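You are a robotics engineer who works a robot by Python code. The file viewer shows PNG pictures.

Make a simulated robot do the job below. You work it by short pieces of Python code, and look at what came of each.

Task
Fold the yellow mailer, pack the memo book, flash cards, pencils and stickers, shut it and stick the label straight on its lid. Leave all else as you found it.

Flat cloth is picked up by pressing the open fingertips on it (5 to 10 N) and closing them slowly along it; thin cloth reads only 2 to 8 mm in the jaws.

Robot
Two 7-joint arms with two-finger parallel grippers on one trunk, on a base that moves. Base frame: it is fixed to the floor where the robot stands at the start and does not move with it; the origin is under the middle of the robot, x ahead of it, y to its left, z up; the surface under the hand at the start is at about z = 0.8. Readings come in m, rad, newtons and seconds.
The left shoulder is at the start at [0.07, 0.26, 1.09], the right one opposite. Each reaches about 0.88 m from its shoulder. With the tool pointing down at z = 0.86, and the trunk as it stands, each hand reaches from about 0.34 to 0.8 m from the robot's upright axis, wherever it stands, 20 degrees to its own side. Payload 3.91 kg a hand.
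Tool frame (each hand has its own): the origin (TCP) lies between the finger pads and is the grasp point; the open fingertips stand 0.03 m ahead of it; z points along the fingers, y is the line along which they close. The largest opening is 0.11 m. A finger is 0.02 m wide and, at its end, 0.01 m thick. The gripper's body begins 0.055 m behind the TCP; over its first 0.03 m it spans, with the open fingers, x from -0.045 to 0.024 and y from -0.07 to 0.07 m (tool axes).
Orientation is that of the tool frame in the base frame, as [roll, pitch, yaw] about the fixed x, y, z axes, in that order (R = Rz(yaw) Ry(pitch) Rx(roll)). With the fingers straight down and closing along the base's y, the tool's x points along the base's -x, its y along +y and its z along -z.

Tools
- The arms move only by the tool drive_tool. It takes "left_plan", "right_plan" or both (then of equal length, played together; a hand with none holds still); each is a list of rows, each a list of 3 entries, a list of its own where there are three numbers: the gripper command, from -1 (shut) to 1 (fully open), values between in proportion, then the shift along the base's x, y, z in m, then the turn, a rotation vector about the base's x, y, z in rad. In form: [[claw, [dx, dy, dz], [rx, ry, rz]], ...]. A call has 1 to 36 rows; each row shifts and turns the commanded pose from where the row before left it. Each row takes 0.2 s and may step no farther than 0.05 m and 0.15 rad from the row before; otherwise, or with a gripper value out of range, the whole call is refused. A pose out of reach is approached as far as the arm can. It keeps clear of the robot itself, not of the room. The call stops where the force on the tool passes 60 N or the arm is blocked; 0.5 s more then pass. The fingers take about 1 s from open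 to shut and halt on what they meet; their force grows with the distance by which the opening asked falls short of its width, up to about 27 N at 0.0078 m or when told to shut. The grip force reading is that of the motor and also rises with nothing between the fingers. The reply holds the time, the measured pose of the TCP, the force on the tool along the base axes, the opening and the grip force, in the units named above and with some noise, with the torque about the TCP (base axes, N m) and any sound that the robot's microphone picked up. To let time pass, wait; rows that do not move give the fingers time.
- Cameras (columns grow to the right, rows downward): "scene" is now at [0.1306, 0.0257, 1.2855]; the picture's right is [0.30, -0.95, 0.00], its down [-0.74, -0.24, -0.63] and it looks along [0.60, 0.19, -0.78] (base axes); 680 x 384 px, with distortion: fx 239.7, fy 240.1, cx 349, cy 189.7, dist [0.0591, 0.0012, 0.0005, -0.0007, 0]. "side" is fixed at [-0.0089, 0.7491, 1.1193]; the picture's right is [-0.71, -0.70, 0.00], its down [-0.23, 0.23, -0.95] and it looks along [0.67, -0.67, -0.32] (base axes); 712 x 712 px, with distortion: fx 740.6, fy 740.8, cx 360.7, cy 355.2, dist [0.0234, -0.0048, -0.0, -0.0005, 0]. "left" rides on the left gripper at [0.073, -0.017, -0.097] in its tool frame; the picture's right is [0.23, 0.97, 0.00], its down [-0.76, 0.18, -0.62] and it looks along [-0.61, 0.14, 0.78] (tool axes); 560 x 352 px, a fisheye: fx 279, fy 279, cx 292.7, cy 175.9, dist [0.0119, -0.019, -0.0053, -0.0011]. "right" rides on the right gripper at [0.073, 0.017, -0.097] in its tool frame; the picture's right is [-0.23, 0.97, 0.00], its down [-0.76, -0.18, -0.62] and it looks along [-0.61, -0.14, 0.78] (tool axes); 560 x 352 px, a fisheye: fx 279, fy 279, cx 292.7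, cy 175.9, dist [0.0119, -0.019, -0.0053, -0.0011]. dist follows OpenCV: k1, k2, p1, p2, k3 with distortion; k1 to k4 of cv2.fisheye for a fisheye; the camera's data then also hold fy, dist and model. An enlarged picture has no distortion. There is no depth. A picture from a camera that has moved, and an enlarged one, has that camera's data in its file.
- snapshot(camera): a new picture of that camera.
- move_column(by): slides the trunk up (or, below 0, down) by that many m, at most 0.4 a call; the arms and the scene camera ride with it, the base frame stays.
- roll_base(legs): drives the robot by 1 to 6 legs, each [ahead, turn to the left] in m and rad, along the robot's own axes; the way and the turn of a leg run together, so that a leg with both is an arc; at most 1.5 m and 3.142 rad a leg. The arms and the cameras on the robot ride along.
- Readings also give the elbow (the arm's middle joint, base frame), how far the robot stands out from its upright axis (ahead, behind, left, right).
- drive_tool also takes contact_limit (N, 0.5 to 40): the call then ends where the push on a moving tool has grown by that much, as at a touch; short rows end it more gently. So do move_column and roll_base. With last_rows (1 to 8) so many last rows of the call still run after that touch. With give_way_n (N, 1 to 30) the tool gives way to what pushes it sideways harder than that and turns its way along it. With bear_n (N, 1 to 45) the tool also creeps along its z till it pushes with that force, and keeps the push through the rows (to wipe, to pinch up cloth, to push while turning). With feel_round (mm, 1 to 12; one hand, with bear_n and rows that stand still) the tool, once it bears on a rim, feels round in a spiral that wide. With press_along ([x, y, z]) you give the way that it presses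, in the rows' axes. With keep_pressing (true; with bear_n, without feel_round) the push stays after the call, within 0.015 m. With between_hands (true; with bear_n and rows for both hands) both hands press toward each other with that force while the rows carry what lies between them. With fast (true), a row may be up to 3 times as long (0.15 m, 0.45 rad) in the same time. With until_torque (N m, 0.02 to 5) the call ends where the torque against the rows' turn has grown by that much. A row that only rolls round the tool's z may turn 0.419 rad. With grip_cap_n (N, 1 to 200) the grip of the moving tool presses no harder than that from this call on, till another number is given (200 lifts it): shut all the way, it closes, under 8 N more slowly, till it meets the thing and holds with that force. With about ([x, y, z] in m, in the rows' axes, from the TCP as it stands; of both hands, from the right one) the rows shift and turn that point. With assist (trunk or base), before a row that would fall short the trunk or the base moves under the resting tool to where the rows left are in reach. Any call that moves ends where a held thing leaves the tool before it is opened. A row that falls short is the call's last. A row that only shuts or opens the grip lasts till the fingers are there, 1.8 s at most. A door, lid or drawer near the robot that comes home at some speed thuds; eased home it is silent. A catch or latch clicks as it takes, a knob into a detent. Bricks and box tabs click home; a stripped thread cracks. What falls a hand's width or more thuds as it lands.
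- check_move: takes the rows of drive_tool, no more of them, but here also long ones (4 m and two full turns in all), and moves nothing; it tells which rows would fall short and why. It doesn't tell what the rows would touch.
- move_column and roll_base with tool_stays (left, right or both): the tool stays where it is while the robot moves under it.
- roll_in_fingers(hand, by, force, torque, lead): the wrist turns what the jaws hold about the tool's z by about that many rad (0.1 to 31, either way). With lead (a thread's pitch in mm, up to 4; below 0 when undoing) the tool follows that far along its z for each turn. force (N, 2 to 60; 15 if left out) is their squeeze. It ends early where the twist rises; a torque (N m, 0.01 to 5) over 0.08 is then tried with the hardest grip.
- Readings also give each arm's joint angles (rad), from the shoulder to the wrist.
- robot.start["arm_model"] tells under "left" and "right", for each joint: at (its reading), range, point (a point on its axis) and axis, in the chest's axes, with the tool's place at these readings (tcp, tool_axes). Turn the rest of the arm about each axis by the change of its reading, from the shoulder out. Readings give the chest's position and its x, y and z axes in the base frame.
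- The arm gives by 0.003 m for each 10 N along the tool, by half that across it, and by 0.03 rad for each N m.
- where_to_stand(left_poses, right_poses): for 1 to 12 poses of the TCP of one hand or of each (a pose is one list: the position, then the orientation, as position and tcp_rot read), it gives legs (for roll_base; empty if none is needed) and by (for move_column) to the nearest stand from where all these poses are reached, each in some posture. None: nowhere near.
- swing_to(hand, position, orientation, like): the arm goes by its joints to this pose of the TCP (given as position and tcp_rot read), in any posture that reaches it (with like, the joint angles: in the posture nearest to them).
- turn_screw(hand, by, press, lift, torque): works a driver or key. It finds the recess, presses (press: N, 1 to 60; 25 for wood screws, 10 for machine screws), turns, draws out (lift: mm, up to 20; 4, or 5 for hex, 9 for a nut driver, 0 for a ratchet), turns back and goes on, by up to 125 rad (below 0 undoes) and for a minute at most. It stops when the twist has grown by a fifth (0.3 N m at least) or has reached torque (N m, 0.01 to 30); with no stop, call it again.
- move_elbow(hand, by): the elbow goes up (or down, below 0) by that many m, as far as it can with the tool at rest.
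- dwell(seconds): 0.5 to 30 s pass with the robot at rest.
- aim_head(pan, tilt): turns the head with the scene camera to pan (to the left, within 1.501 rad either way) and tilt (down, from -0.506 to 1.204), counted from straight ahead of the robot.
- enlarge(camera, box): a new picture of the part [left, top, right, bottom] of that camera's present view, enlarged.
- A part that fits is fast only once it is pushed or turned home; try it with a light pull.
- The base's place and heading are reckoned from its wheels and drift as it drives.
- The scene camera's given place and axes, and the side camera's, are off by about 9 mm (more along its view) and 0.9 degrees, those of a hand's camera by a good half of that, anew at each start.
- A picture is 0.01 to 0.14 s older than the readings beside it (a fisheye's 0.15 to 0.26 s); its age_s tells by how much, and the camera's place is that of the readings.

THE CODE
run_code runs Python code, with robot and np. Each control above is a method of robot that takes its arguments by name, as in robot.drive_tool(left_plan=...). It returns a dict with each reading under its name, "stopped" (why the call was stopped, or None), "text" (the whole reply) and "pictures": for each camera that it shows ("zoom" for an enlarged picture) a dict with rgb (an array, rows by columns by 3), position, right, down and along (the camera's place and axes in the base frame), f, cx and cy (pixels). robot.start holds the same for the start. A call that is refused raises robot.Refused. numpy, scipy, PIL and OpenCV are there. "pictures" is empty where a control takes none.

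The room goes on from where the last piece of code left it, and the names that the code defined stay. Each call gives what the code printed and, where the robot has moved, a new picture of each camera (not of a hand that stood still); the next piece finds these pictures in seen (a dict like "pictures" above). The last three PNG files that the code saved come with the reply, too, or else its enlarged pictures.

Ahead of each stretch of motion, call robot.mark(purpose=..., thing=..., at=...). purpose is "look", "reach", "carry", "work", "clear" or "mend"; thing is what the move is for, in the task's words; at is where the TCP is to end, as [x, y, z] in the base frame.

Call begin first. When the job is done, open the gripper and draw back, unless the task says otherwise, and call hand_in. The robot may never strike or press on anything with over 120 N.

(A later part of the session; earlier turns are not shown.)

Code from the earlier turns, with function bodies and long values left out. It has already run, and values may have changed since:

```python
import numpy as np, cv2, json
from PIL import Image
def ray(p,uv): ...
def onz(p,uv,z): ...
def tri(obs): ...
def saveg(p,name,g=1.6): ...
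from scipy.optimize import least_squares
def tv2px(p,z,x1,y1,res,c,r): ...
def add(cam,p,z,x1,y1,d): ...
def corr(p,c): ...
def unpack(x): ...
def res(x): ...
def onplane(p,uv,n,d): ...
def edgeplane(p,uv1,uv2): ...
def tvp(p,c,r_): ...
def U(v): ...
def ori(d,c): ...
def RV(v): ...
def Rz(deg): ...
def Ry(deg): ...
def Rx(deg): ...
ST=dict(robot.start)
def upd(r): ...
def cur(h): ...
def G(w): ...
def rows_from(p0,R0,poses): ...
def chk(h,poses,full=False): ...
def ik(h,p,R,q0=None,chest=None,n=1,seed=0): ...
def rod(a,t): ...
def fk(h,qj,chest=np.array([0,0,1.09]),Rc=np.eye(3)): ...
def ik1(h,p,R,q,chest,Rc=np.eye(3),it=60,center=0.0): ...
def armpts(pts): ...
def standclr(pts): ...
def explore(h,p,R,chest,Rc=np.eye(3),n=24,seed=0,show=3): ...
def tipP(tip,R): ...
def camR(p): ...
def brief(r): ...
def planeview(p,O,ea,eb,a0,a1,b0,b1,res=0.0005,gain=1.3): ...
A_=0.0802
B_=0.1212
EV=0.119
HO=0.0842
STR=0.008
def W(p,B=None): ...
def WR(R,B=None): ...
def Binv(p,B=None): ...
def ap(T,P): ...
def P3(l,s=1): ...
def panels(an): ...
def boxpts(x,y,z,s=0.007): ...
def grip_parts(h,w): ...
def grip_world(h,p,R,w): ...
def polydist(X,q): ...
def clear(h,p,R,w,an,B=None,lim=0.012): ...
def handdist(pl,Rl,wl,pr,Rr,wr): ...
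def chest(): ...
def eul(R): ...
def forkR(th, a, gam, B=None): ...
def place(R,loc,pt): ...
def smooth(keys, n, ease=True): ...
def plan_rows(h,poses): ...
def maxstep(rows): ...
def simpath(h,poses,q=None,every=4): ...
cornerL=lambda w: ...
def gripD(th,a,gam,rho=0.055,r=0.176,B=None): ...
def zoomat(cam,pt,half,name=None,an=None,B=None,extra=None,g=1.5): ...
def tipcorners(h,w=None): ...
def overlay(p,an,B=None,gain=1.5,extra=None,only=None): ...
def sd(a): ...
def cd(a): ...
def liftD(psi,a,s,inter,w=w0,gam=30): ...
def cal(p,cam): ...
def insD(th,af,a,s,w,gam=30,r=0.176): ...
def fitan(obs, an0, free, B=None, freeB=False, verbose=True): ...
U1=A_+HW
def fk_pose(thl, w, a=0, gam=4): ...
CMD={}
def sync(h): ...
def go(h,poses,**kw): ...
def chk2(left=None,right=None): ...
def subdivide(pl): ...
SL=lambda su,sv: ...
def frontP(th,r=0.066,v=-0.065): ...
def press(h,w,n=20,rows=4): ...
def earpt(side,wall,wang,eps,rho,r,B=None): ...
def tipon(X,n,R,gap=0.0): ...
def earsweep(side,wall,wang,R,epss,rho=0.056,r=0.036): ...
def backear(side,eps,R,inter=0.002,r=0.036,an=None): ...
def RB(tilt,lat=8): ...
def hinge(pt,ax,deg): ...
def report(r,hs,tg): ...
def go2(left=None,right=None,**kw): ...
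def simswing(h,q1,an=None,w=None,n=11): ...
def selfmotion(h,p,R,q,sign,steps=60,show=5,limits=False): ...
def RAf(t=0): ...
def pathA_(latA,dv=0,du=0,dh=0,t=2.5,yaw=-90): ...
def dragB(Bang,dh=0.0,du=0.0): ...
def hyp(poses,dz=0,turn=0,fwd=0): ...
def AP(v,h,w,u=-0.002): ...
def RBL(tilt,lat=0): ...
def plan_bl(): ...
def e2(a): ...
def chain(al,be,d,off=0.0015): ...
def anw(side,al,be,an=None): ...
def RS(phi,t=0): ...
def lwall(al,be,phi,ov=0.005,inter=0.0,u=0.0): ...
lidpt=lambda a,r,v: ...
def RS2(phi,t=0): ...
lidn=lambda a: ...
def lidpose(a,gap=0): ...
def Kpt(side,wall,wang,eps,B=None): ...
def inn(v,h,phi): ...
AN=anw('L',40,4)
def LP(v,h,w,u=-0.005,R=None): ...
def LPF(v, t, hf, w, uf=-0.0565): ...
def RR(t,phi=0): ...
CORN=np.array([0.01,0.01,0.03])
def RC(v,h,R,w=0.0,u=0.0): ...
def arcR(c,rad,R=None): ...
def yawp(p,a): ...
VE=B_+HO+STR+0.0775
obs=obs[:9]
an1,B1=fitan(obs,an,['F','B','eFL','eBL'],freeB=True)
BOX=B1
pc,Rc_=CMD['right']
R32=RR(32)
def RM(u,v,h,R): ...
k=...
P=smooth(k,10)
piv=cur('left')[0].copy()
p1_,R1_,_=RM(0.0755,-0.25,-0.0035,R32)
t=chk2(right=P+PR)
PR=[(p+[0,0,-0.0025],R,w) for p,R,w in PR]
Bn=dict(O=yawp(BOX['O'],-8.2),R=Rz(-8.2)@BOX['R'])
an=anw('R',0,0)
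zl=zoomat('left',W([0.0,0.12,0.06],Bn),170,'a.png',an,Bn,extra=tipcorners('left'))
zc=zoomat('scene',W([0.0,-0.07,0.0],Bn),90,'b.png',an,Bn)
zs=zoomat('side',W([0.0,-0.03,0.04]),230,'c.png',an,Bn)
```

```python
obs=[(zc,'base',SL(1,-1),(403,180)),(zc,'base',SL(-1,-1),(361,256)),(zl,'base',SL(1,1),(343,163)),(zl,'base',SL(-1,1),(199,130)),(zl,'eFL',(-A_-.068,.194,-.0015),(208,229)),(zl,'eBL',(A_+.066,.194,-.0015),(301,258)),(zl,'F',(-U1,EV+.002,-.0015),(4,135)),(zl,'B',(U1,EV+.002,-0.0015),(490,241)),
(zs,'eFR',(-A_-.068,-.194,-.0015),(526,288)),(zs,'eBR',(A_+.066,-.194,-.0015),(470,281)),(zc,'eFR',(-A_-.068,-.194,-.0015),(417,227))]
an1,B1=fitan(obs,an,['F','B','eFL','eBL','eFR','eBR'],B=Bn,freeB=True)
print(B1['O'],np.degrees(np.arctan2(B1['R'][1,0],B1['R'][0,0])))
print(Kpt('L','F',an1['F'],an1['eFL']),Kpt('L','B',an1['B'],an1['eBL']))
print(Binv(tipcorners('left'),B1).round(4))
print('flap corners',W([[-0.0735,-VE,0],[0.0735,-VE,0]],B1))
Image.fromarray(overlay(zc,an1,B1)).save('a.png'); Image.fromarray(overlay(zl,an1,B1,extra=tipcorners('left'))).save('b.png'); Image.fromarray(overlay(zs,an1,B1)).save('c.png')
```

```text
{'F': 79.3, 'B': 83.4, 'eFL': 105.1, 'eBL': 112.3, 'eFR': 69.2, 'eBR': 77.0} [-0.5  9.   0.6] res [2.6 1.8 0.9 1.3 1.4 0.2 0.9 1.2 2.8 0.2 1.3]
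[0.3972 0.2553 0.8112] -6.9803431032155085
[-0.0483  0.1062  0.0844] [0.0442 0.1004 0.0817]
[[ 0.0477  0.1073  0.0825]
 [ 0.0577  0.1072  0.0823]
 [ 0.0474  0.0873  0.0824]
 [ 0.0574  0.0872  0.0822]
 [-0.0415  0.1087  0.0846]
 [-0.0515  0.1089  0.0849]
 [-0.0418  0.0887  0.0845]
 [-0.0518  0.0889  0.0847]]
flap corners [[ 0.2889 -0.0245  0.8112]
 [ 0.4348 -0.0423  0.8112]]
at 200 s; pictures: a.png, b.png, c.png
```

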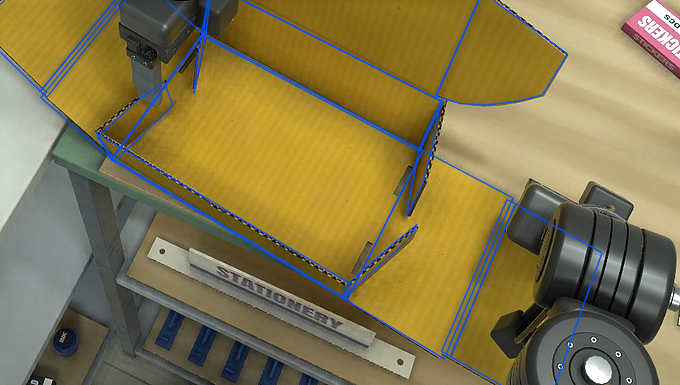

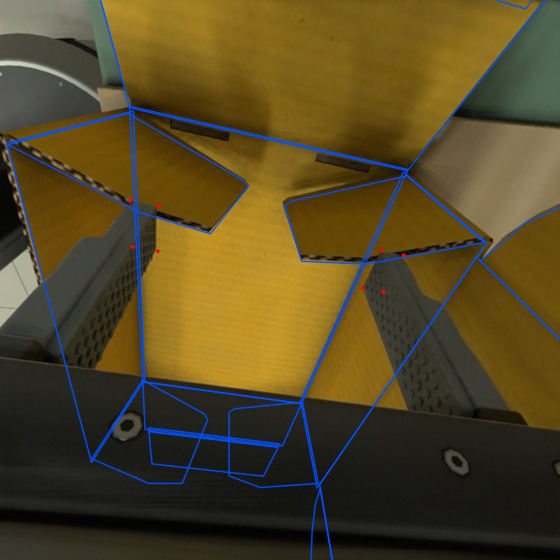

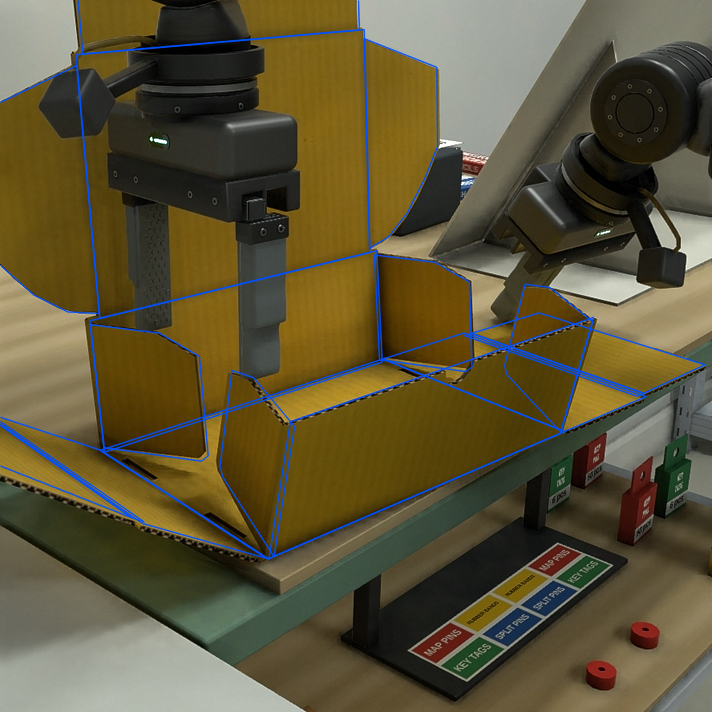

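```python
BOX=B1; AN.update({k:float(an1[k]) for k in('F','B','eFL','eBL','eFR','eBR')})
R32=RR(32); pc,Rc_=CMD['right']
k=[(pc,Rc_,0.),(pc+[0.003,0,0.018],Rc_,0.),RC(-0.275,0.024,R32,u=0.02),RC(-0.301,0.018,R32,u=-0.055),RC(-0.302,0.003,R32,u=-0.0645),RC(-0.301,-0.0135,R32,u=-0.0645)]
P=smooth(k,12)
simpath('right',P,every=4)
print(W([-0.0645,-0.301,-0.012]))
pl,Rl_=cur('left'); CMD['left']=(pl.copy(),Rl_); vL=BOX['R'][:,1]; uL=BOX['R'][:,0]
fr=np.clip(np.linspace(0,1.5,13)[1:],0,1); fr=0.5-0.5*np.cos(np.pi*fr)
PL=[(pl+vL*0.016*f-uL*0.003*f+[0,0,-0.001*f],Rz(1.5*f)@Rl_,0.091 if i<3 else (0.096 if i<5 else (0.101 if i<7 else 0.105))) for i,f in enumerate(fr)]
t=chk2(left=PL,right=P); print(t)
```

```text
3 e 0.000 [-0.01  0.17 -0.62  1.73  0.87 -1.15  0.09] elb [ 0.07 -0.17  1.03] wr [ 0.3  -0.01  1.03] stand 0.17
7 e 0.000 [-0.18  0.26 -0.75  1.91  1.12 -1.08 -0.02] elb [ 0.01 -0.21  1.04] wr [ 0.21 -0.03  1.02] stand 0.23
11 e 0.000 [-0.25  0.26 -0.75  1.84  0.96 -0.98  0.16] elb [-0.02 -0.22  1.05] wr [ 0.19 -0.03  0.99] stand 0.27
[ 0.2966 -0.0356  0.7992]
every row is in reach
at 200 s; pictures: scene, side
```

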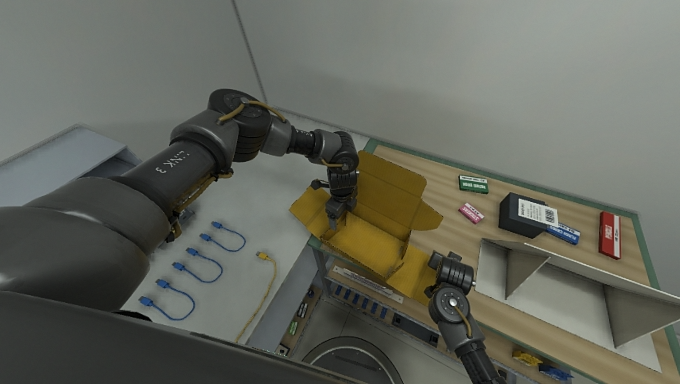

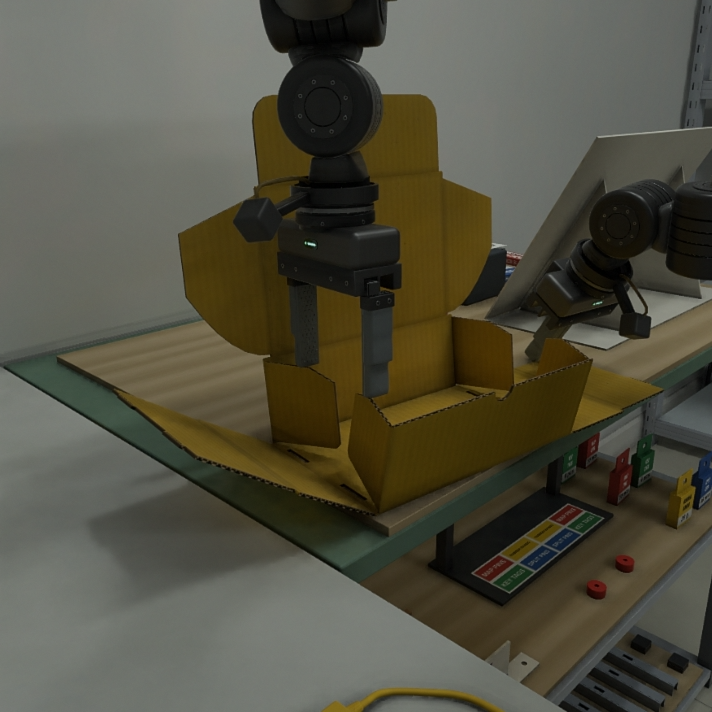

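```python
PL=[(pl+vL*0.0155*f-uL*0.002*f+[0,0,-0.001*f],Rz(2.5*f)@Rl_,0.091 if i<3 else (0.095 if i<5 else (0.099 if i<7 else 0.103))) for i,f in enumerate(fr)]
robot.mark(purpose='reach',thing='yellow mailer: right side flap',at=[float(x) for x in P[-1][0]])
r=go2(left=PL,right=P); CMD['left']=None
print(Binv(tipcorners('left')).round(4)); print(Binv(tipcorners('right',0))[[1,3]].round(4))
an=anw('R',0,0); an.update({'F':72,'B':77.5,'eFL':92,'eBL':92})
zl=zoomat('left',W([0.0,0.12,0.06]),170,'a.png',an,extra=tipcorners('left'))
zr=zoomat('right',W([-0.06,-0.29,0.0]),110,'b.png',an,extra=tipcorners('right',0))
zs=zoomat('side',W([-0.06,-0.29,0.0]),50,'c.png',an,extra=tipcorners('right',0))
```

```text
stopped: None
left [0.4146 0.367  0.9263] err mm [ 2.  -0.6  2.6] rot err [0.4 0.5 0.3] open 0.1016 gf 0.0
right [ 0.2873 -0.0462  0.8297] err mm [-0.7 -1.6  1.3] rot err [ 0.3 -0.5  0. ] open 0.0 gf 20.7
   left F [-0.3, 0.3, 33.0] T [0.27, 0.06, 0.06] q [ 1.36  0.22 -2.06  1.27 -1.03 -0.03  0.81] elb [0.29 0.5  1.32] 
   right F [-0.4, 0.4, -0.9] T [-0.02, 0.01, -0.01] q [-0.24  0.28 -0.77  1.84  0.97 -0.98  0.18] elb [-0.01 -0.23  1.04] 
[[ 0.0532  0.125   0.0836]
 [ 0.0631  0.1253  0.0833]
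 [ 0.0538  0.105   0.0833]
 [ 0.0638  0.1054  0.083 ]
 [-0.0483  0.1216  0.0869]
 [-0.0583  0.1213  0.0872]
 [-0.0477  0.1016  0.0866]
 [-0.0577  0.1013  0.087 ]]
[[-0.0648 -0.3025 -0.0121]
 [-0.0479 -0.3025 -0.0014]]
at 204 s; pictures: scene, right, left, side, a.png, b.png, c.png
```

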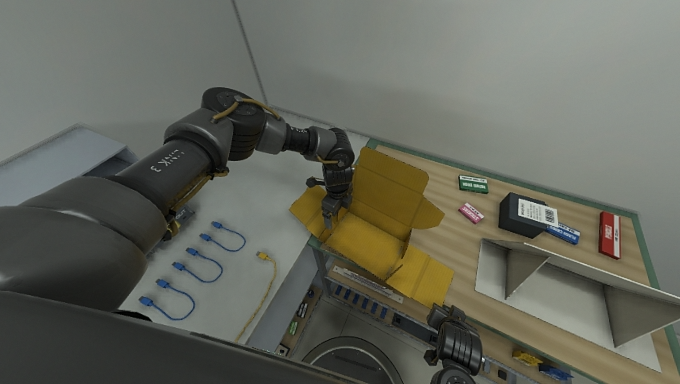

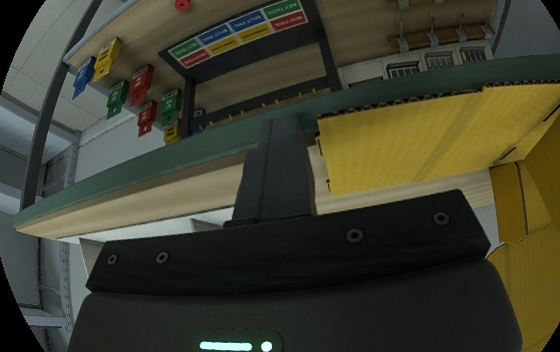

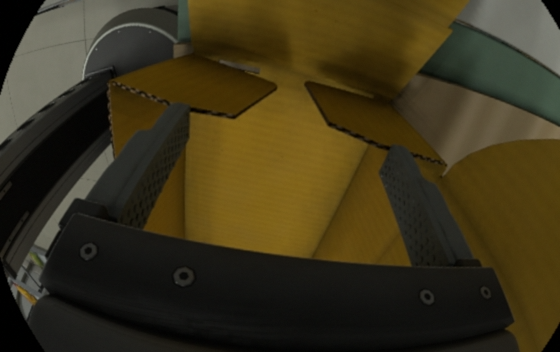

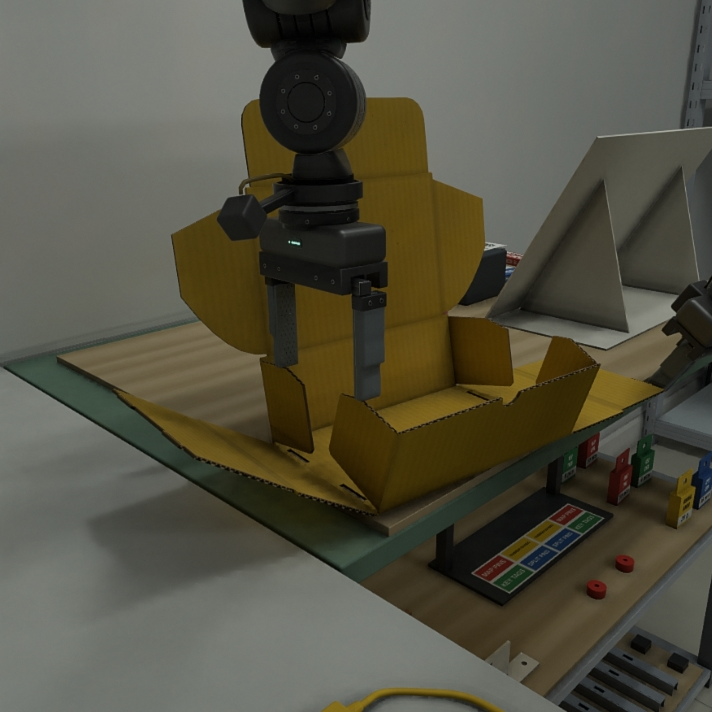

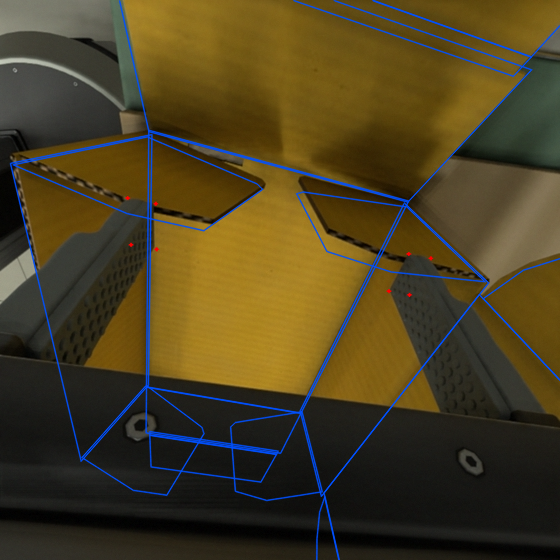

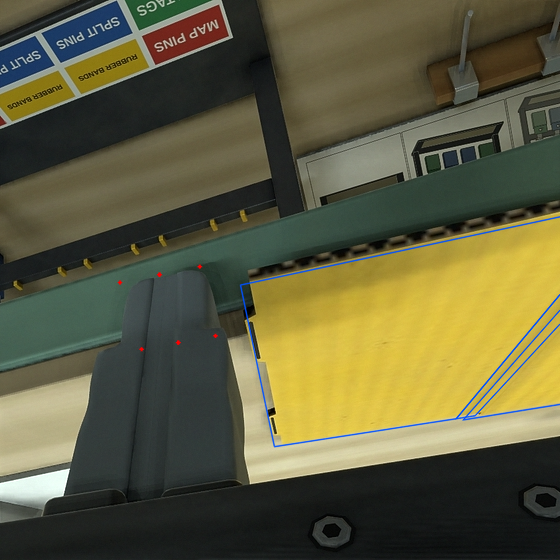

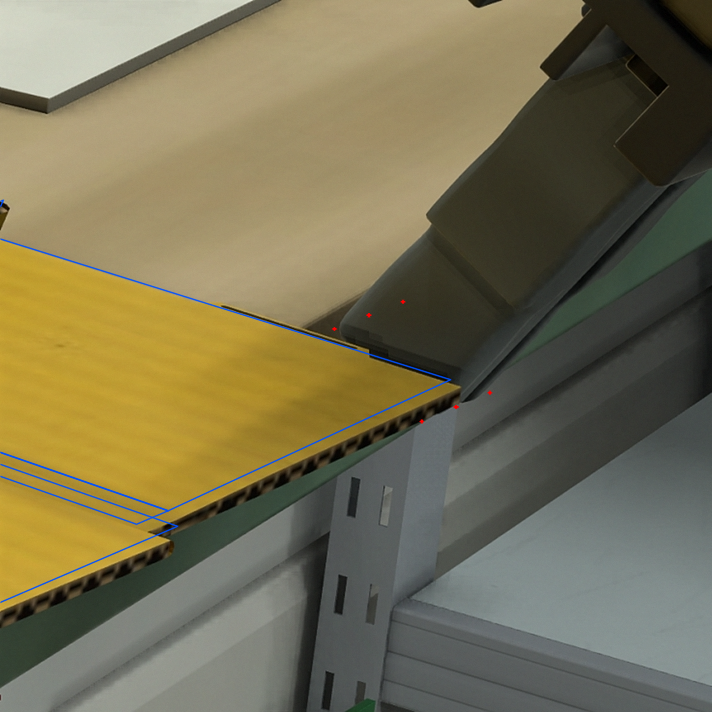

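```python
AN.update({'F':72,'B':78,'eFL':90,'eBL':86})
robot.mark(purpose='work',thing='yellow mailer: right side flap creased',at=[float(x) for x in RC(-0.21,0.105,R32,u=-0.0645)[0]])
r=go('right',[RC(-0.295,-0.0135,R32,u=-0.0645),RC(-0.2885,-0.0135,R32,u=-0.0645),RC(-0.2885,-0.0135,R32,u=-0.0645),RC(-0.2885,-0.0135,R32,u=-0.0645)])
print(Binv(tipcorners('right',0))[[1,3]].round(4))
```

```text
stopped: None
right [ 0.2883 -0.039   0.829 ] err mm [-1.2 -6.8  0.6] rot err [ 0.  -0.2 -0.4] open 0.0 gf 21.3
   left F [-0.1, 1.39, 31.34] T [0.26, 0.0, 0.06] q [ 1.36  0.22 -2.06  1.27 -1.03 -0.03  0.81] elb [0.29 0.5  1.32] 
   right F [-2.8, -8.61, 0.48] T [-0.16, 0.04, -0.13] q [-0.23  0.25 -0.78  1.82  1.02 -0.98  0.13] elb [-0.01 -0.22  1.04] 
[[-0.0647 -0.2954 -0.0129]
 [-0.0478 -0.2956 -0.0023]]
at 205 s; pictures: scene, right, side
```

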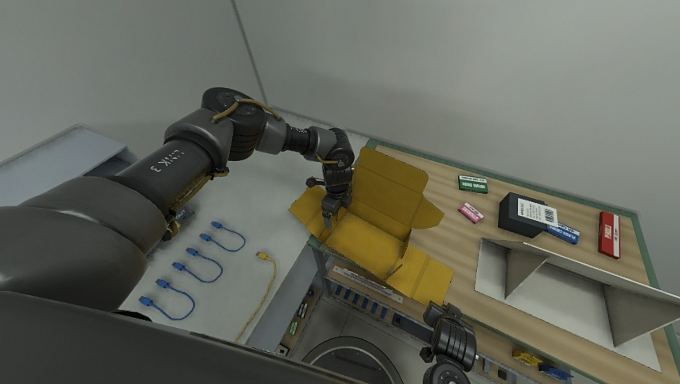

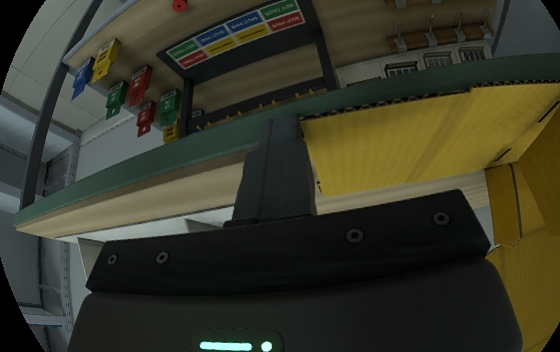

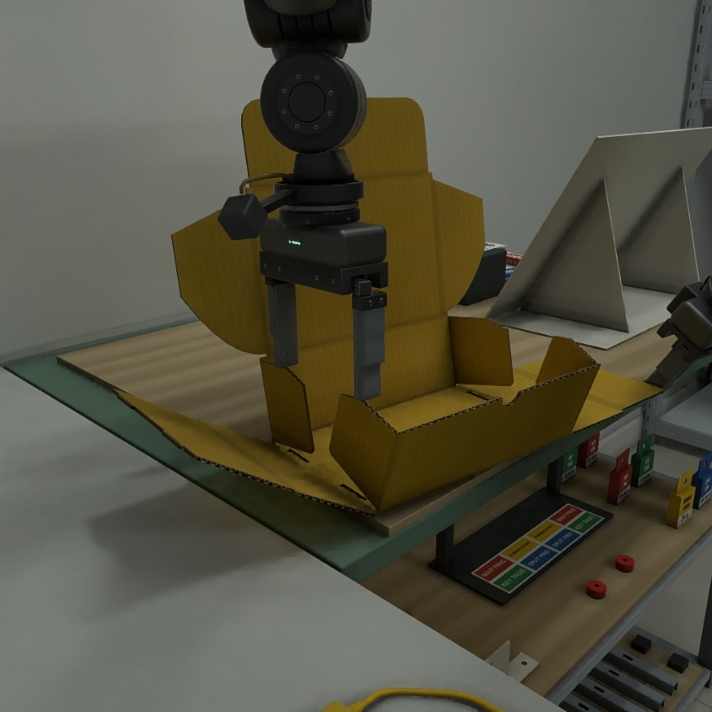

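```python
def redge(a,b,ov,d=0.082,u=-0.0645,R=None,w=0.0,dv=0.0025):
    E=chain(a,b,d); return RC(-E[0]+dv,E[1]-ov-0.001,R32 if R is None else R,w,u)
AB=[(0.5,5),(2,14),(4,24),(7,35),(10,46),(13,56),(16,64),(19,70)]
PA=[redge(a,b,0.0098,dv=0.0055 if i<2 else 0.004 if i<3 else 0.003) for i,(a,b) in enumerate(AB)]
for q in PA: print(Binv(q[0]+q[1]@CORN).round(4))
t=chk2(right=PA); print(t)
if t.startswith('every'): r=go('right',PA)
print(Binv(tipcorners('right',0))[[1,3]].round(4))
an=anw('R',19,70)
zs=zoomat('side',W([-0.02,-0.2,0.05]),90,'a.png',an)
zc=zoomat('scene',W([0.0,-0.15,0.04]),60,'b.png',an)
```

```text
[-0.0645 -0.2897 -0.0048]
[-0.0645 -0.287   0.0131]
[-0.0645 -0.282   0.033 ]
[-0.0645 -0.271   0.055 ]
[-0.0645 -0.2549  0.0738]
[-0.0645 -0.2371  0.0879]
[-0.0645 -0.2202  0.0973]
[-0.0645 -0.2054  0.1035]
every row is in reach
stopped: None
right [0.3002 0.0479 0.9469] err mm [ 0.6 -2.3  1.4] rot err [ 0.1 -0.2 -0.2] open 0.0 gf 21.0
   left F [-0.3, 0.9, 31.7] T [0.25, 0.14, 0.04] q [ 1.36  0.22 -2.06  1.28 -1.04 -0.03  0.81] elb [0.29 0.51 1.32] 
   right F [1.5, -1.3, 0.5] T [-0.06, 0.01, -0.05] q [ 0.72  0.47 -1.84  2.12  0.42 -1.8   1.66] elb [ 0.29 -0.23  1.14] 
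[[-0.0635 -0.2077  0.105 ]
 [-0.0466 -0.2077  0.1156]]
at 209 s; pictures: scene, right, side, a.png, b.png
```

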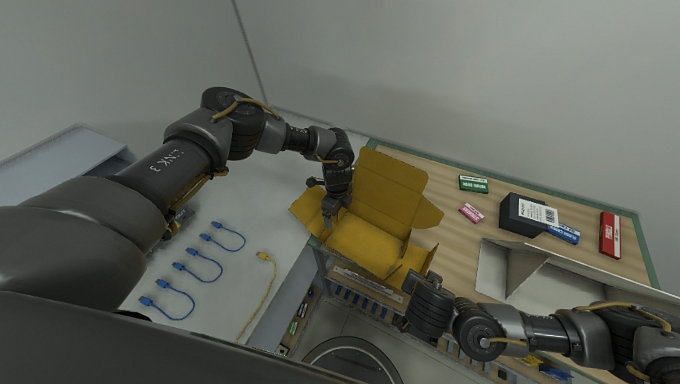

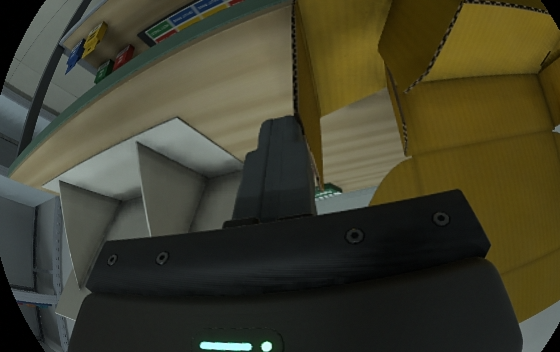

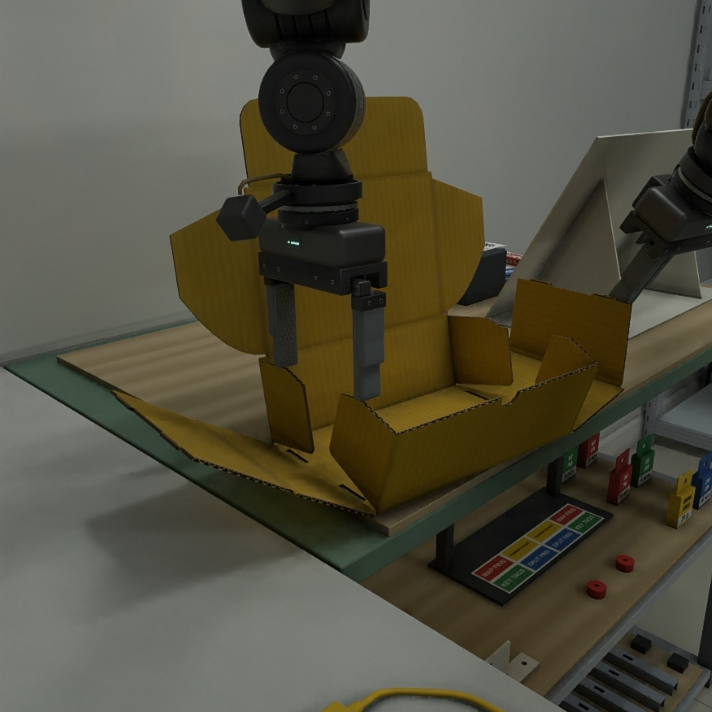

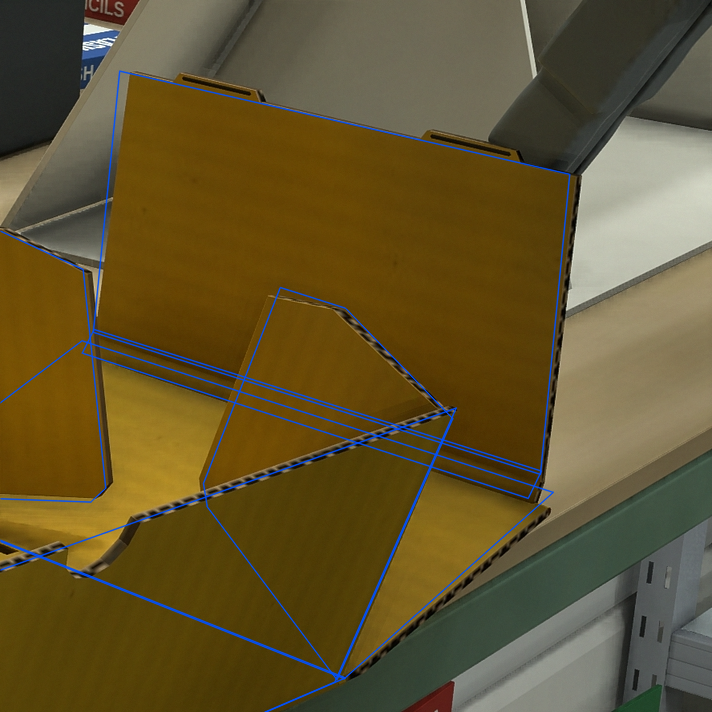

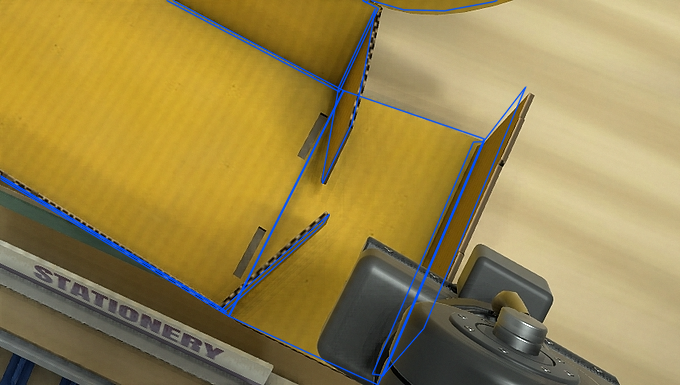

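```python
ch,Rc=chest(); q=np.array(ST['right_joint angles']); print('stand now',standclr(fk('right',q,ch,Rc)[2]))
def rface(a,b,d,R,w=0.0,u=0.0,dv=0.0025):
    E=chain(a,b,d); return RC(-E[0]+dv,E[1]-0.001,R,w,u)
for tt in (12,20,28):
    Rt=RR(tt)
    keys=[CMD['right']+(0.,),rface(22,66,0.062,RR((32+tt)/2),u=-0.02),rface(35,66,0.062,Rt),rface(55,68,0.062,Rt),rface(72,72,0.062,Rt,0.04),rface(84,80,0.062,Rt,0.085),RC(-0.085,0.04,Rt,0.03),RC(-0.105,0.025,Rt,0.008)]
    P=smooth(keys,30); print('tilt',tt); simpath('right',P,every=4); print(chk2(right=P))
selfmotion('right',*cur('right'),q,-1,steps=30,show=3)
```

```text
stand now 0.1691102709960697
tilt 12
3 e 0.000 [ 0.57  0.49 -1.61  2.08  0.51 -1.75  1.36] elb [ 0.25 -0.25  1.12] wr [0.23 0.06 1.11] stand 0.19
7 e 0.000 [ 0.39  0.44 -1.28  2.01  0.63 -1.74  0.95] elb [ 0.2  -0.24  1.09] wr [0.27 0.05 1.12] stand 0.22
11 e 0.000 [ 0.31  0.3  -0.98  1.93  0.68 -1.83  0.63] elb [ 0.18 -0.19  1.06] wr [0.32 0.06 1.13] stand 0.20
15 e 0.000 [ 0.37  0.18 -0.93  1.85  0.64 -1.92  0.61] elb [ 0.19 -0.15  1.07] wr [0.34 0.1  1.15] stand 0.21
19 e 0.000 [ 0.39  0.08 -0.94  1.71  0.61 -1.86  0.64] elb [ 0.19 -0.11  1.07] wr [0.35 0.14 1.14] stand 0.23
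23 e 0.000 [ 0.33  0.02 -0.89  1.57  0.59 -1.71  0.6 ] elb [ 0.17 -0.09  1.06] wr [0.35 0.15 1.09] stand 0.25
27 e 0.000 [ 0.28 -0.01 -0.83  1.48  0.57 -1.6   0.57] elb [ 0.15 -0.08  1.05] wr [0.35 0.15 1.06] stand 0.26
29 e 0.000 [ 0.26 -0.01 -0.81  1.47  0.56 -1.57  0.56] elb [ 0.15 -0.09  1.05] wr [0.35 0.14 1.05] stand 0.26
every row is in reach
tilt 20
3 e 0.000 [ 0.6   0.5  -1.64  2.07  0.49 -1.74  1.41] elb [ 0.25 -0.25  1.12] wr [0.23 0.06 1.11] stand 0.19
7 e 0.000 [ 0.44  0.46 -1.36  2.01  0.58 -1.72  1.07] elb [ 0.22 -0.24  1.09] wr [0.27 0.05 1.11] stand 0.21
11 e 0.000 [ 0.37  0.34 -1.1   1.95  0.62 -1.8   0.79] elb [ 0.2  -0.2   1.07] wr [0.31 0.07 1.13] stand 0.21
15 e 0.000 [ 0.44  0.23 -1.12  1.88  0.57 -1.85  0.84] elb [ 0.22 -0.16  1.08] wr [0.31 0.12 1.15] stand 0.21
19 e 0.000 [ 0.43  0.15 -1.11  1.73  0.55 -1.77  0.85] elb [ 0.21 -0.13  1.07] wr [0.32 0.15 1.12] stand 0.22
23 e 0.000 [ 0.37  0.11 -1.07  1.61  0.54 -1.63  0.83] elb [ 0.18 -0.12  1.06] wr [0.32 0.15 1.08] stand 0.24
27 e 0.000 [ 0.32  0.09 -1.03  1.53  0.52 -1.54  0.81] elb [ 0.17 -0.11  1.06] wr [0.32 0.15 1.05] stand 0.25
29 e 0.000 [ 0.3   0.09 -1.02  1.52  0.51 -1.51  0.8 ] elb [ 0.16 -0.12  1.05] wr [0.32 0.15 1.05] stand 0.25
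every row is in reach
tilt 28
3 e 0.000 [ 0.63  0.5  -1.69  2.07  0.46 -1.74  1.48] elb [ 0.26 -0.24  1.13] wr [0.23 0.06 1.1 ] stand 0.18
7 e 0.000 [ 0.53  0.49 -1.48  2.01  0.51 -1.7   1.25] elb [ 0.24 -0.25  1.11] wr [0.26 0.06 1.11] stand 0.20
11 e 0.000 [ 0.5   0.39 -1.33  1.97  0.51 -1.76  1.11] elb [ 0.23 -0.21  1.1 ] wr [0.28 0.09 1.13] stand 0.20
15 e 0.000 [ 0.54  0.28 -1.33  1.89  0.48 -1.8   1.13] elb [ 0.24 -0.17  1.1 ] wr [0.29 0.13 1.14] stand 0.19
19 e 0.000 [ 0.51  0.21 -1.32  1.75  0.46 -1.71  1.14] elb [ 0.23 -0.15  1.09] wr [0.29 0.15 1.11] stand 0.20
23 e 0.000 [ 0.46  0.19 -1.31  1.63  0.45 -1.59  1.14] elb [ 0.22 -0.14  1.08] wr [0.29 0.16 1.07] stand 0.21
27 e 0.000 [ 0.43  0.18 -1.3   1.56  0.45 -1.51  1.13] elb [ 0.21 -0.14  1.07] wr [0.29 0.15 1.04] stand 0.22
29 e 0.000 [ 0.42  0.19 -1.29  1.55  0.45 -1.49  1.13] elb [ 0.2  -0.14  1.07] wr [0.29 0.15 1.04] stand 0.23
every row is in reach
0 [ 0.68  0.48 -1.78  2.12  0.36 -1.8   1.67] elb [ 0.28 -0.24  1.14] stand 0.17 
3 [ 0.58  0.5  -1.61  2.12  0.14 -1.79  1.73] elb [ 0.25 -0.25  1.12] stand 0.19 
6 [ 0.48  0.49 -1.43  2.12 -0.07 -1.79  1.79] elb [ 0.22 -0.25  1.1 ] stand 0.22 
9 [ 0.37  0.47 -1.26  2.12 -0.28 -1.8   1.85] elb [ 0.2  -0.25  1.09] stand 0.23 
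12 [ 0.28  0.43 -1.09  2.12 -0.5  -1.8   1.91] elb [ 0.17 -0.24  1.07] stand 0.23 
15 [ 0.19  0.37 -0.93  2.11 -0.72 -1.81  1.97] elb [ 0.14 -0.23  1.06] stand 0.24 
18 [ 0.11  0.29 -0.77  2.1  -0.94 -1.83  2.02] elb [ 0.12 -0.21  1.05] stand 0.24 
21 [ 0.05  0.2  -0.62  2.09 -1.17 -1.85  2.07] elb [ 0.09 -0.18  1.04] stand 0.23 
24 [-0.    0.09 -0.47  2.08 -1.39 -1.88  2.12] elb [ 0.07 -0.15  1.03] stand 0.23 
27 [-0.05 -0.02 -0.31  2.06 -1.61 -1.92  2.15] elb [ 0.04 -0.11  1.03] stand 0.23 LIMIT
at 209 s; pictures: scene, side
```

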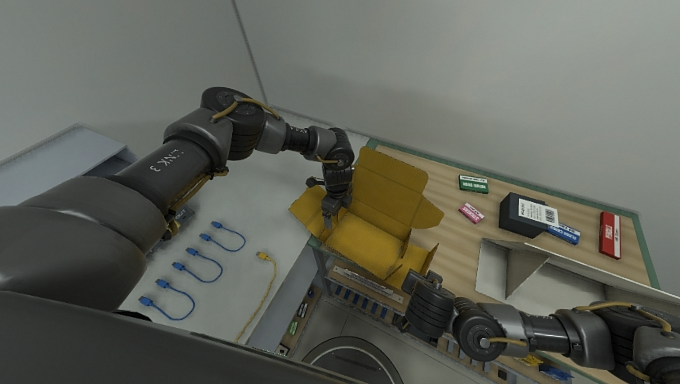

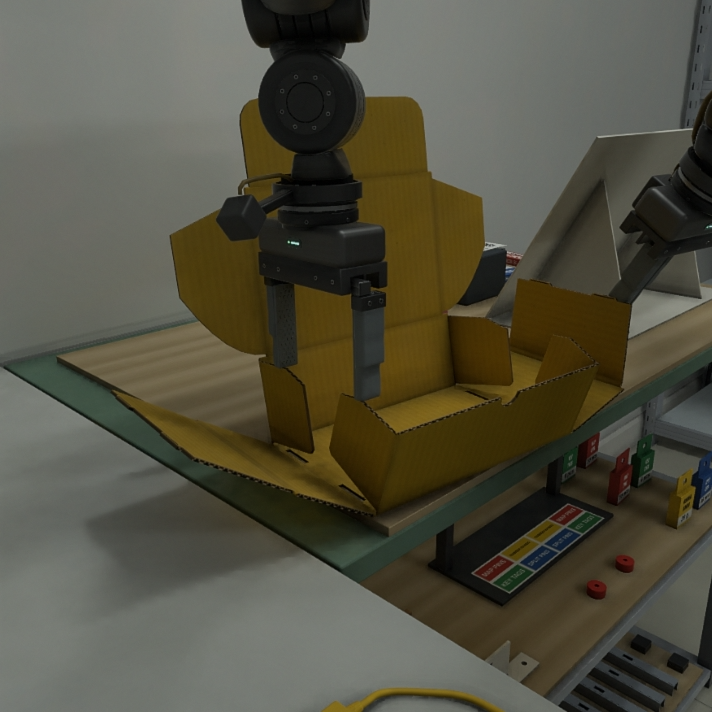

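```python
def minstand(p,R,q):
    ch,Rc=chest(); e,q,pts=ik1('right',p,R,q,ch,Rc); m=9
    for sg in(1,-1):
        qq=q.copy(); prev=None
        for i in range(40):
            t,Rt,pts,axs=fk('right',qq,ch,Rc); J=np.vstack([np.cross(axs,t-pts).T,axs.T]); n=np.linalg.svd(J)[2][-1]
            n=n*sg if prev is None else (n if n@prev>0 else -n); prev=n
            e,qq,pts=ik1('right',p,R,qq+0.1*n,ch,Rc); m=min(m,standclr(pts))
    return m
R17=RR(17)
keys=[CMD['right']+(0.,),rface(19,71,0.067,RR(26),u=-0.04),rface(21,71,0.063,RR(20),u=-0.012),rface(27,69,0.062,R17,u=-0.006),rface(36,68,0.062,R17,u=-0.006),rface(46,68,0.062,R17,u=-0.006),rface(56,68,0.062,R17,u=-0.006)]
print([round(minstand(k_[0],k_[1],q),3) for k_ in keys[::2]])
P=smooth(keys,14)
t=chk2(right=P); print(t)
robot.mark(purpose='work',thing='yellow mailer: right side wall up',at=[float(x) for x in P[-1][0]])
if t.startswith('every'): r=go('right',P)
print(Binv(tipcorners('right',0))[[1,3]].round(4))
an=anw('R',56,68)
zs=zoomat('side',W([-0.02,-0.14,0.07]),100,'a.png',an)
zr=zoomat('right',W([0.0,-0.14,0.1]),176,'b.png',an)
```

```text
[0.151, 0.17, 0.163, 0.162]
every row is in reach
stopped: None
right [0.3745 0.1104 0.9715] err mm [-0.2 -4.3  1.1] rot err [ 0.1 -0.1 -0.2] open 0.0 gf 21.1
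   left F [0.5, -0.2, 31.1] T [0.28, 0.17, 0.07] q [ 1.36  0.22 -2.06  1.28 -1.03 -0.03  0.81] elb [0.29 0.51 1.32] 
   right F [-1.3, -1.7, 0.1] T [-0.04, 0.09, 0.02] q [ 0.46  0.22 -1.14  1.86  0.7  -1.9   0.74] elb [ 0.22 -0.15  1.08] 
[[-0.0056 -0.1365  0.1287]
 [ 0.0135 -0.1366  0.1346]]
at 212 s; pictures: scene, right, side, a.png, b.png
```

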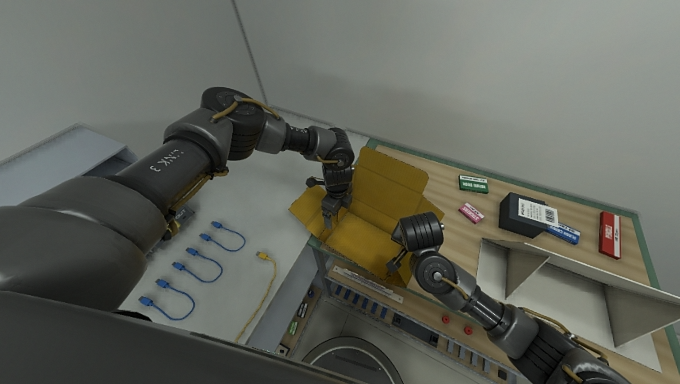

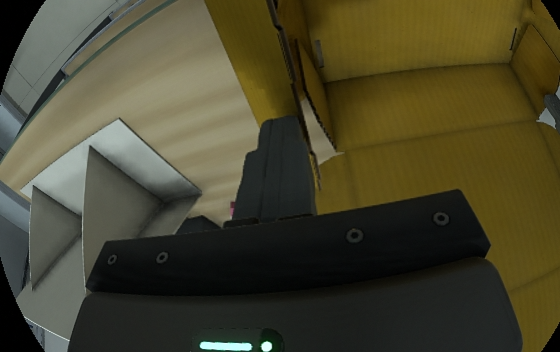

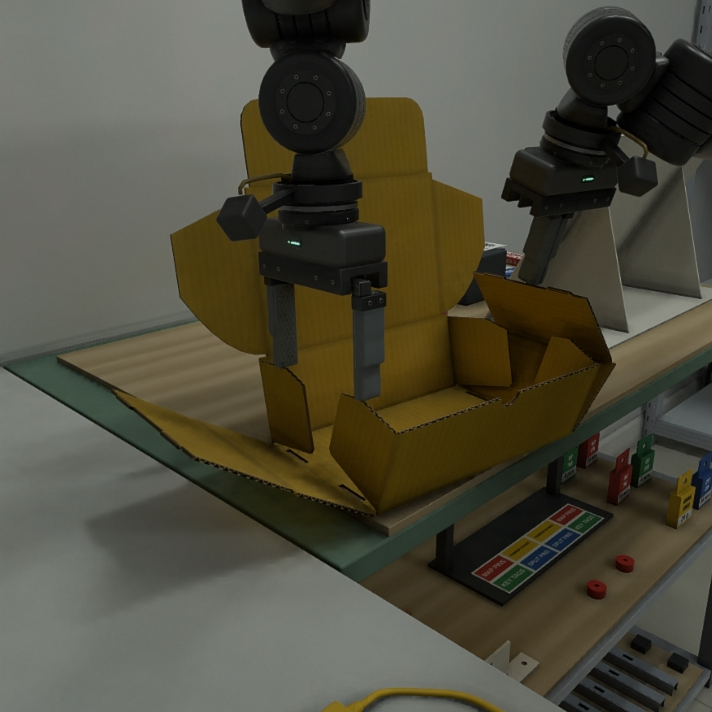

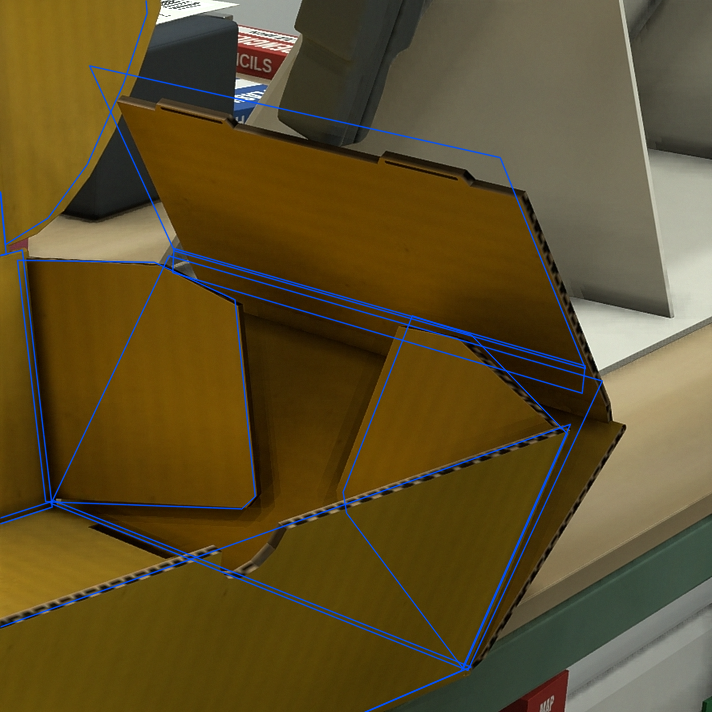

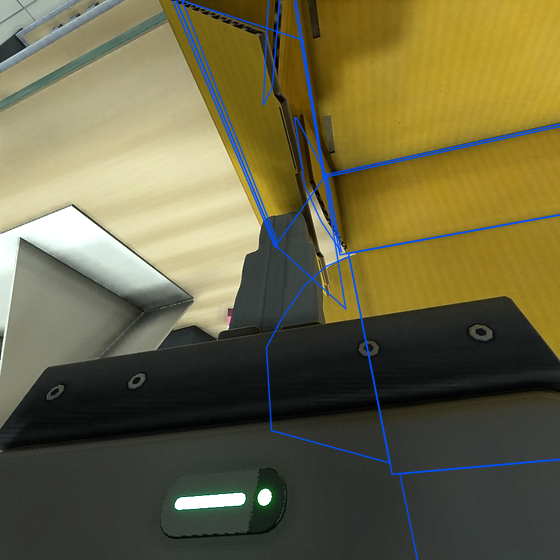

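```python
def fitwall(side,obs,an,B=None,extra=()):
    def mk(x):
        a=anw(side,x[0],x[1],an); a.update({k:x[2+i] for i,k in enumerate(extra)}); return a
    def f(x):
        _,T=panels(mk(x)); r=[]
        for p,k,pt,uv in obs:
            X=W(ap(T[k],list(pt)+[0]*(3-len(pt))),B); r+=list(np.cross(X-p['position'],ray(p,uv))*1000)
        return np.array(r)
    o=least_squares(f,[an['o'+side],2*an['s'+side]]+[an[k] for k in extra]); print(o.x.round(1),np.linalg.norm(o.fun.reshape(-1,3),axis=1).round(1)); return mk(o.x)
HI_=0.078; VE=B_+HO+STR+HI_
obs=[(zs,'iR',(-.0735,-VE),(521,195)),(zs,'iR',(.0735,-VE),(119,103)),(zs,'oR',(-A_,-(B_+HO+.003)),(622,426)),(zr,'iR',(-.0735,-VE,-0.003),(264,32)),(zr,'oR',(-A_,-(B_+HO+.003),-0.003),(163,8)),(zs,'eFR',(-A_-.068,-.194),(402,326)),(zs,'eBR',(A_+.066,-.194),(237,303))]
an1=fitwall('R',obs,an,extra=('eFR','eBR'))
a_,b_=an1['oR'],2*an1['sR']; c=Binv(tipcorners('right',0))[1]; I_=chain(a_,b_,0); print('d',(np.array([-c[1],c[2]])-I_)@e2(a_+b_),'gap',(np.array([-c[1],c[2]])-I_)@e2(a_+b_-90))
Image.fromarray(overlay(zs,an1,extra=tipcorners('right',0))).save('a.png'); Image.fromarray(overlay(zr,an1,extra=tipcorners('right',0))).save('b.png')
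```

```text
[46.7 79.7 71.8 76.7] [0.9 2.9 5.9 2.2 9.7 2.9 1.3]
d 0.07443072375241333 gap 0.0002866041284958328
at 212 s; pictures: a.png, b.png
```

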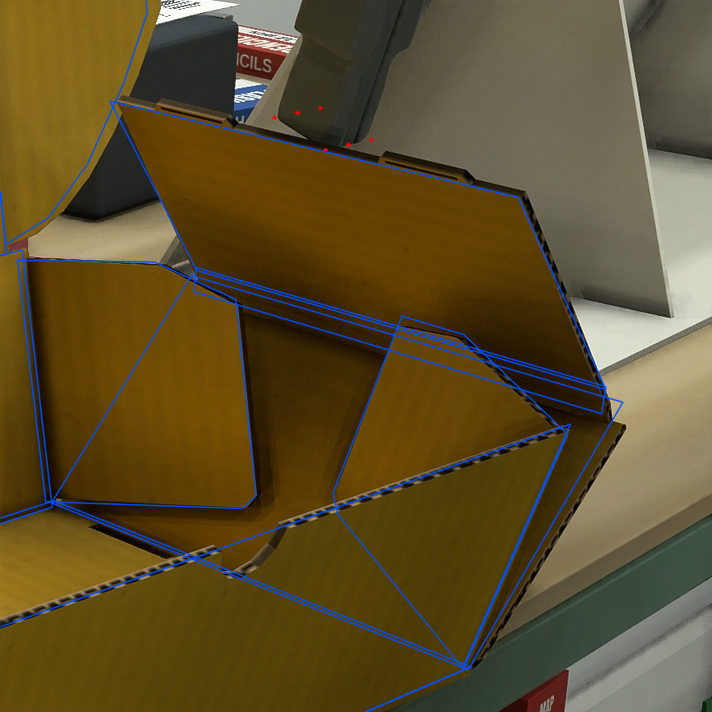

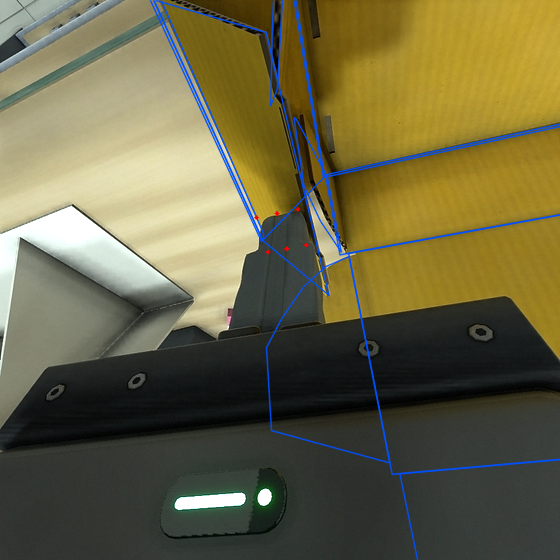

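```python
u0=-0.006
keys=[CMD['right']+(0.,),RC(-0.163,0.112,R17,u=u0),RC(-0.186,0.088,R17,u=u0),RC(-0.192,0.069,R17,u=u0)]
P1=smooth(keys,5)
P2=[rface(a,b,0.024,R17,u=u0,dv=0.0035) for a,b in [(33,58),(41,59),(50,60),(59,61),(67,62),(74,62),(79,62),(82,62)]]
for q_ in P2: print(Binv(q_[0]+q_[1]@CORN).round(4))
t=chk2(right=P1+P2); print(t, round(handdist(*cur('left'),0.103,*P2[-1]),3))
robot.mark(purpose='work',thing='yellow mailer: right side wall up',at=[float(x) for x in P2[-1][0]])
if t.startswith('every'): r=go('right',P1+P2)
print(Binv(tipcorners('right',0))[[1,3]].round(4))
an=anw('R',82,62); an.update({'eFR':87,'eBR':88})
zs=zoomat('side',W([-0.02,-0.1,0.07]),100,'a.png',an)
zr=zoomat('right',W([0.0,-0.11,0.09]),176,'b.png',an)
zl=zoomat('left',W([0.0,-0.1,0.07]),90,'c.png',an)
```

```text
[-0.006  -0.1932  0.0744]
[-0.006  -0.1812  0.0842]
[-0.006  -0.1664  0.0929]
[-0.006  -0.1504  0.0992]
[-0.006  -0.1355  0.1025]
[-0.006  -0.1226  0.1039]
[-0.006  -0.1133  0.1039]
[-0.006  -0.1078  0.1036]
every row is in reach 0.112
stopped: None
right [0.3779 0.1368 0.9468] err mm [ 0.2 -2.3  0.4] rot err [ 0.2 -0.2 -0.2] open 0.0 gf 21.2
   left F [0.4, 0.4, 31.6] T [0.26, 0.17, 0.03] q [ 1.36  0.22 -2.06  1.27 -1.03 -0.03  0.81] elb [0.29 0.51 1.32] 
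   right F [0.6, -0.6, 0.1] T [0.0, -0.03, -0.01] q [ 0.44  0.14 -1.15  1.73  0.75 -1.81  0.7 ] elb [ 0.21 -0.12  1.07] 
[[-0.0054 -0.1099  0.104 ]
 [ 0.0137 -0.11    0.1099]]
at 215 s; pictures: scene, right, side, a.png, b.png, c.png
```

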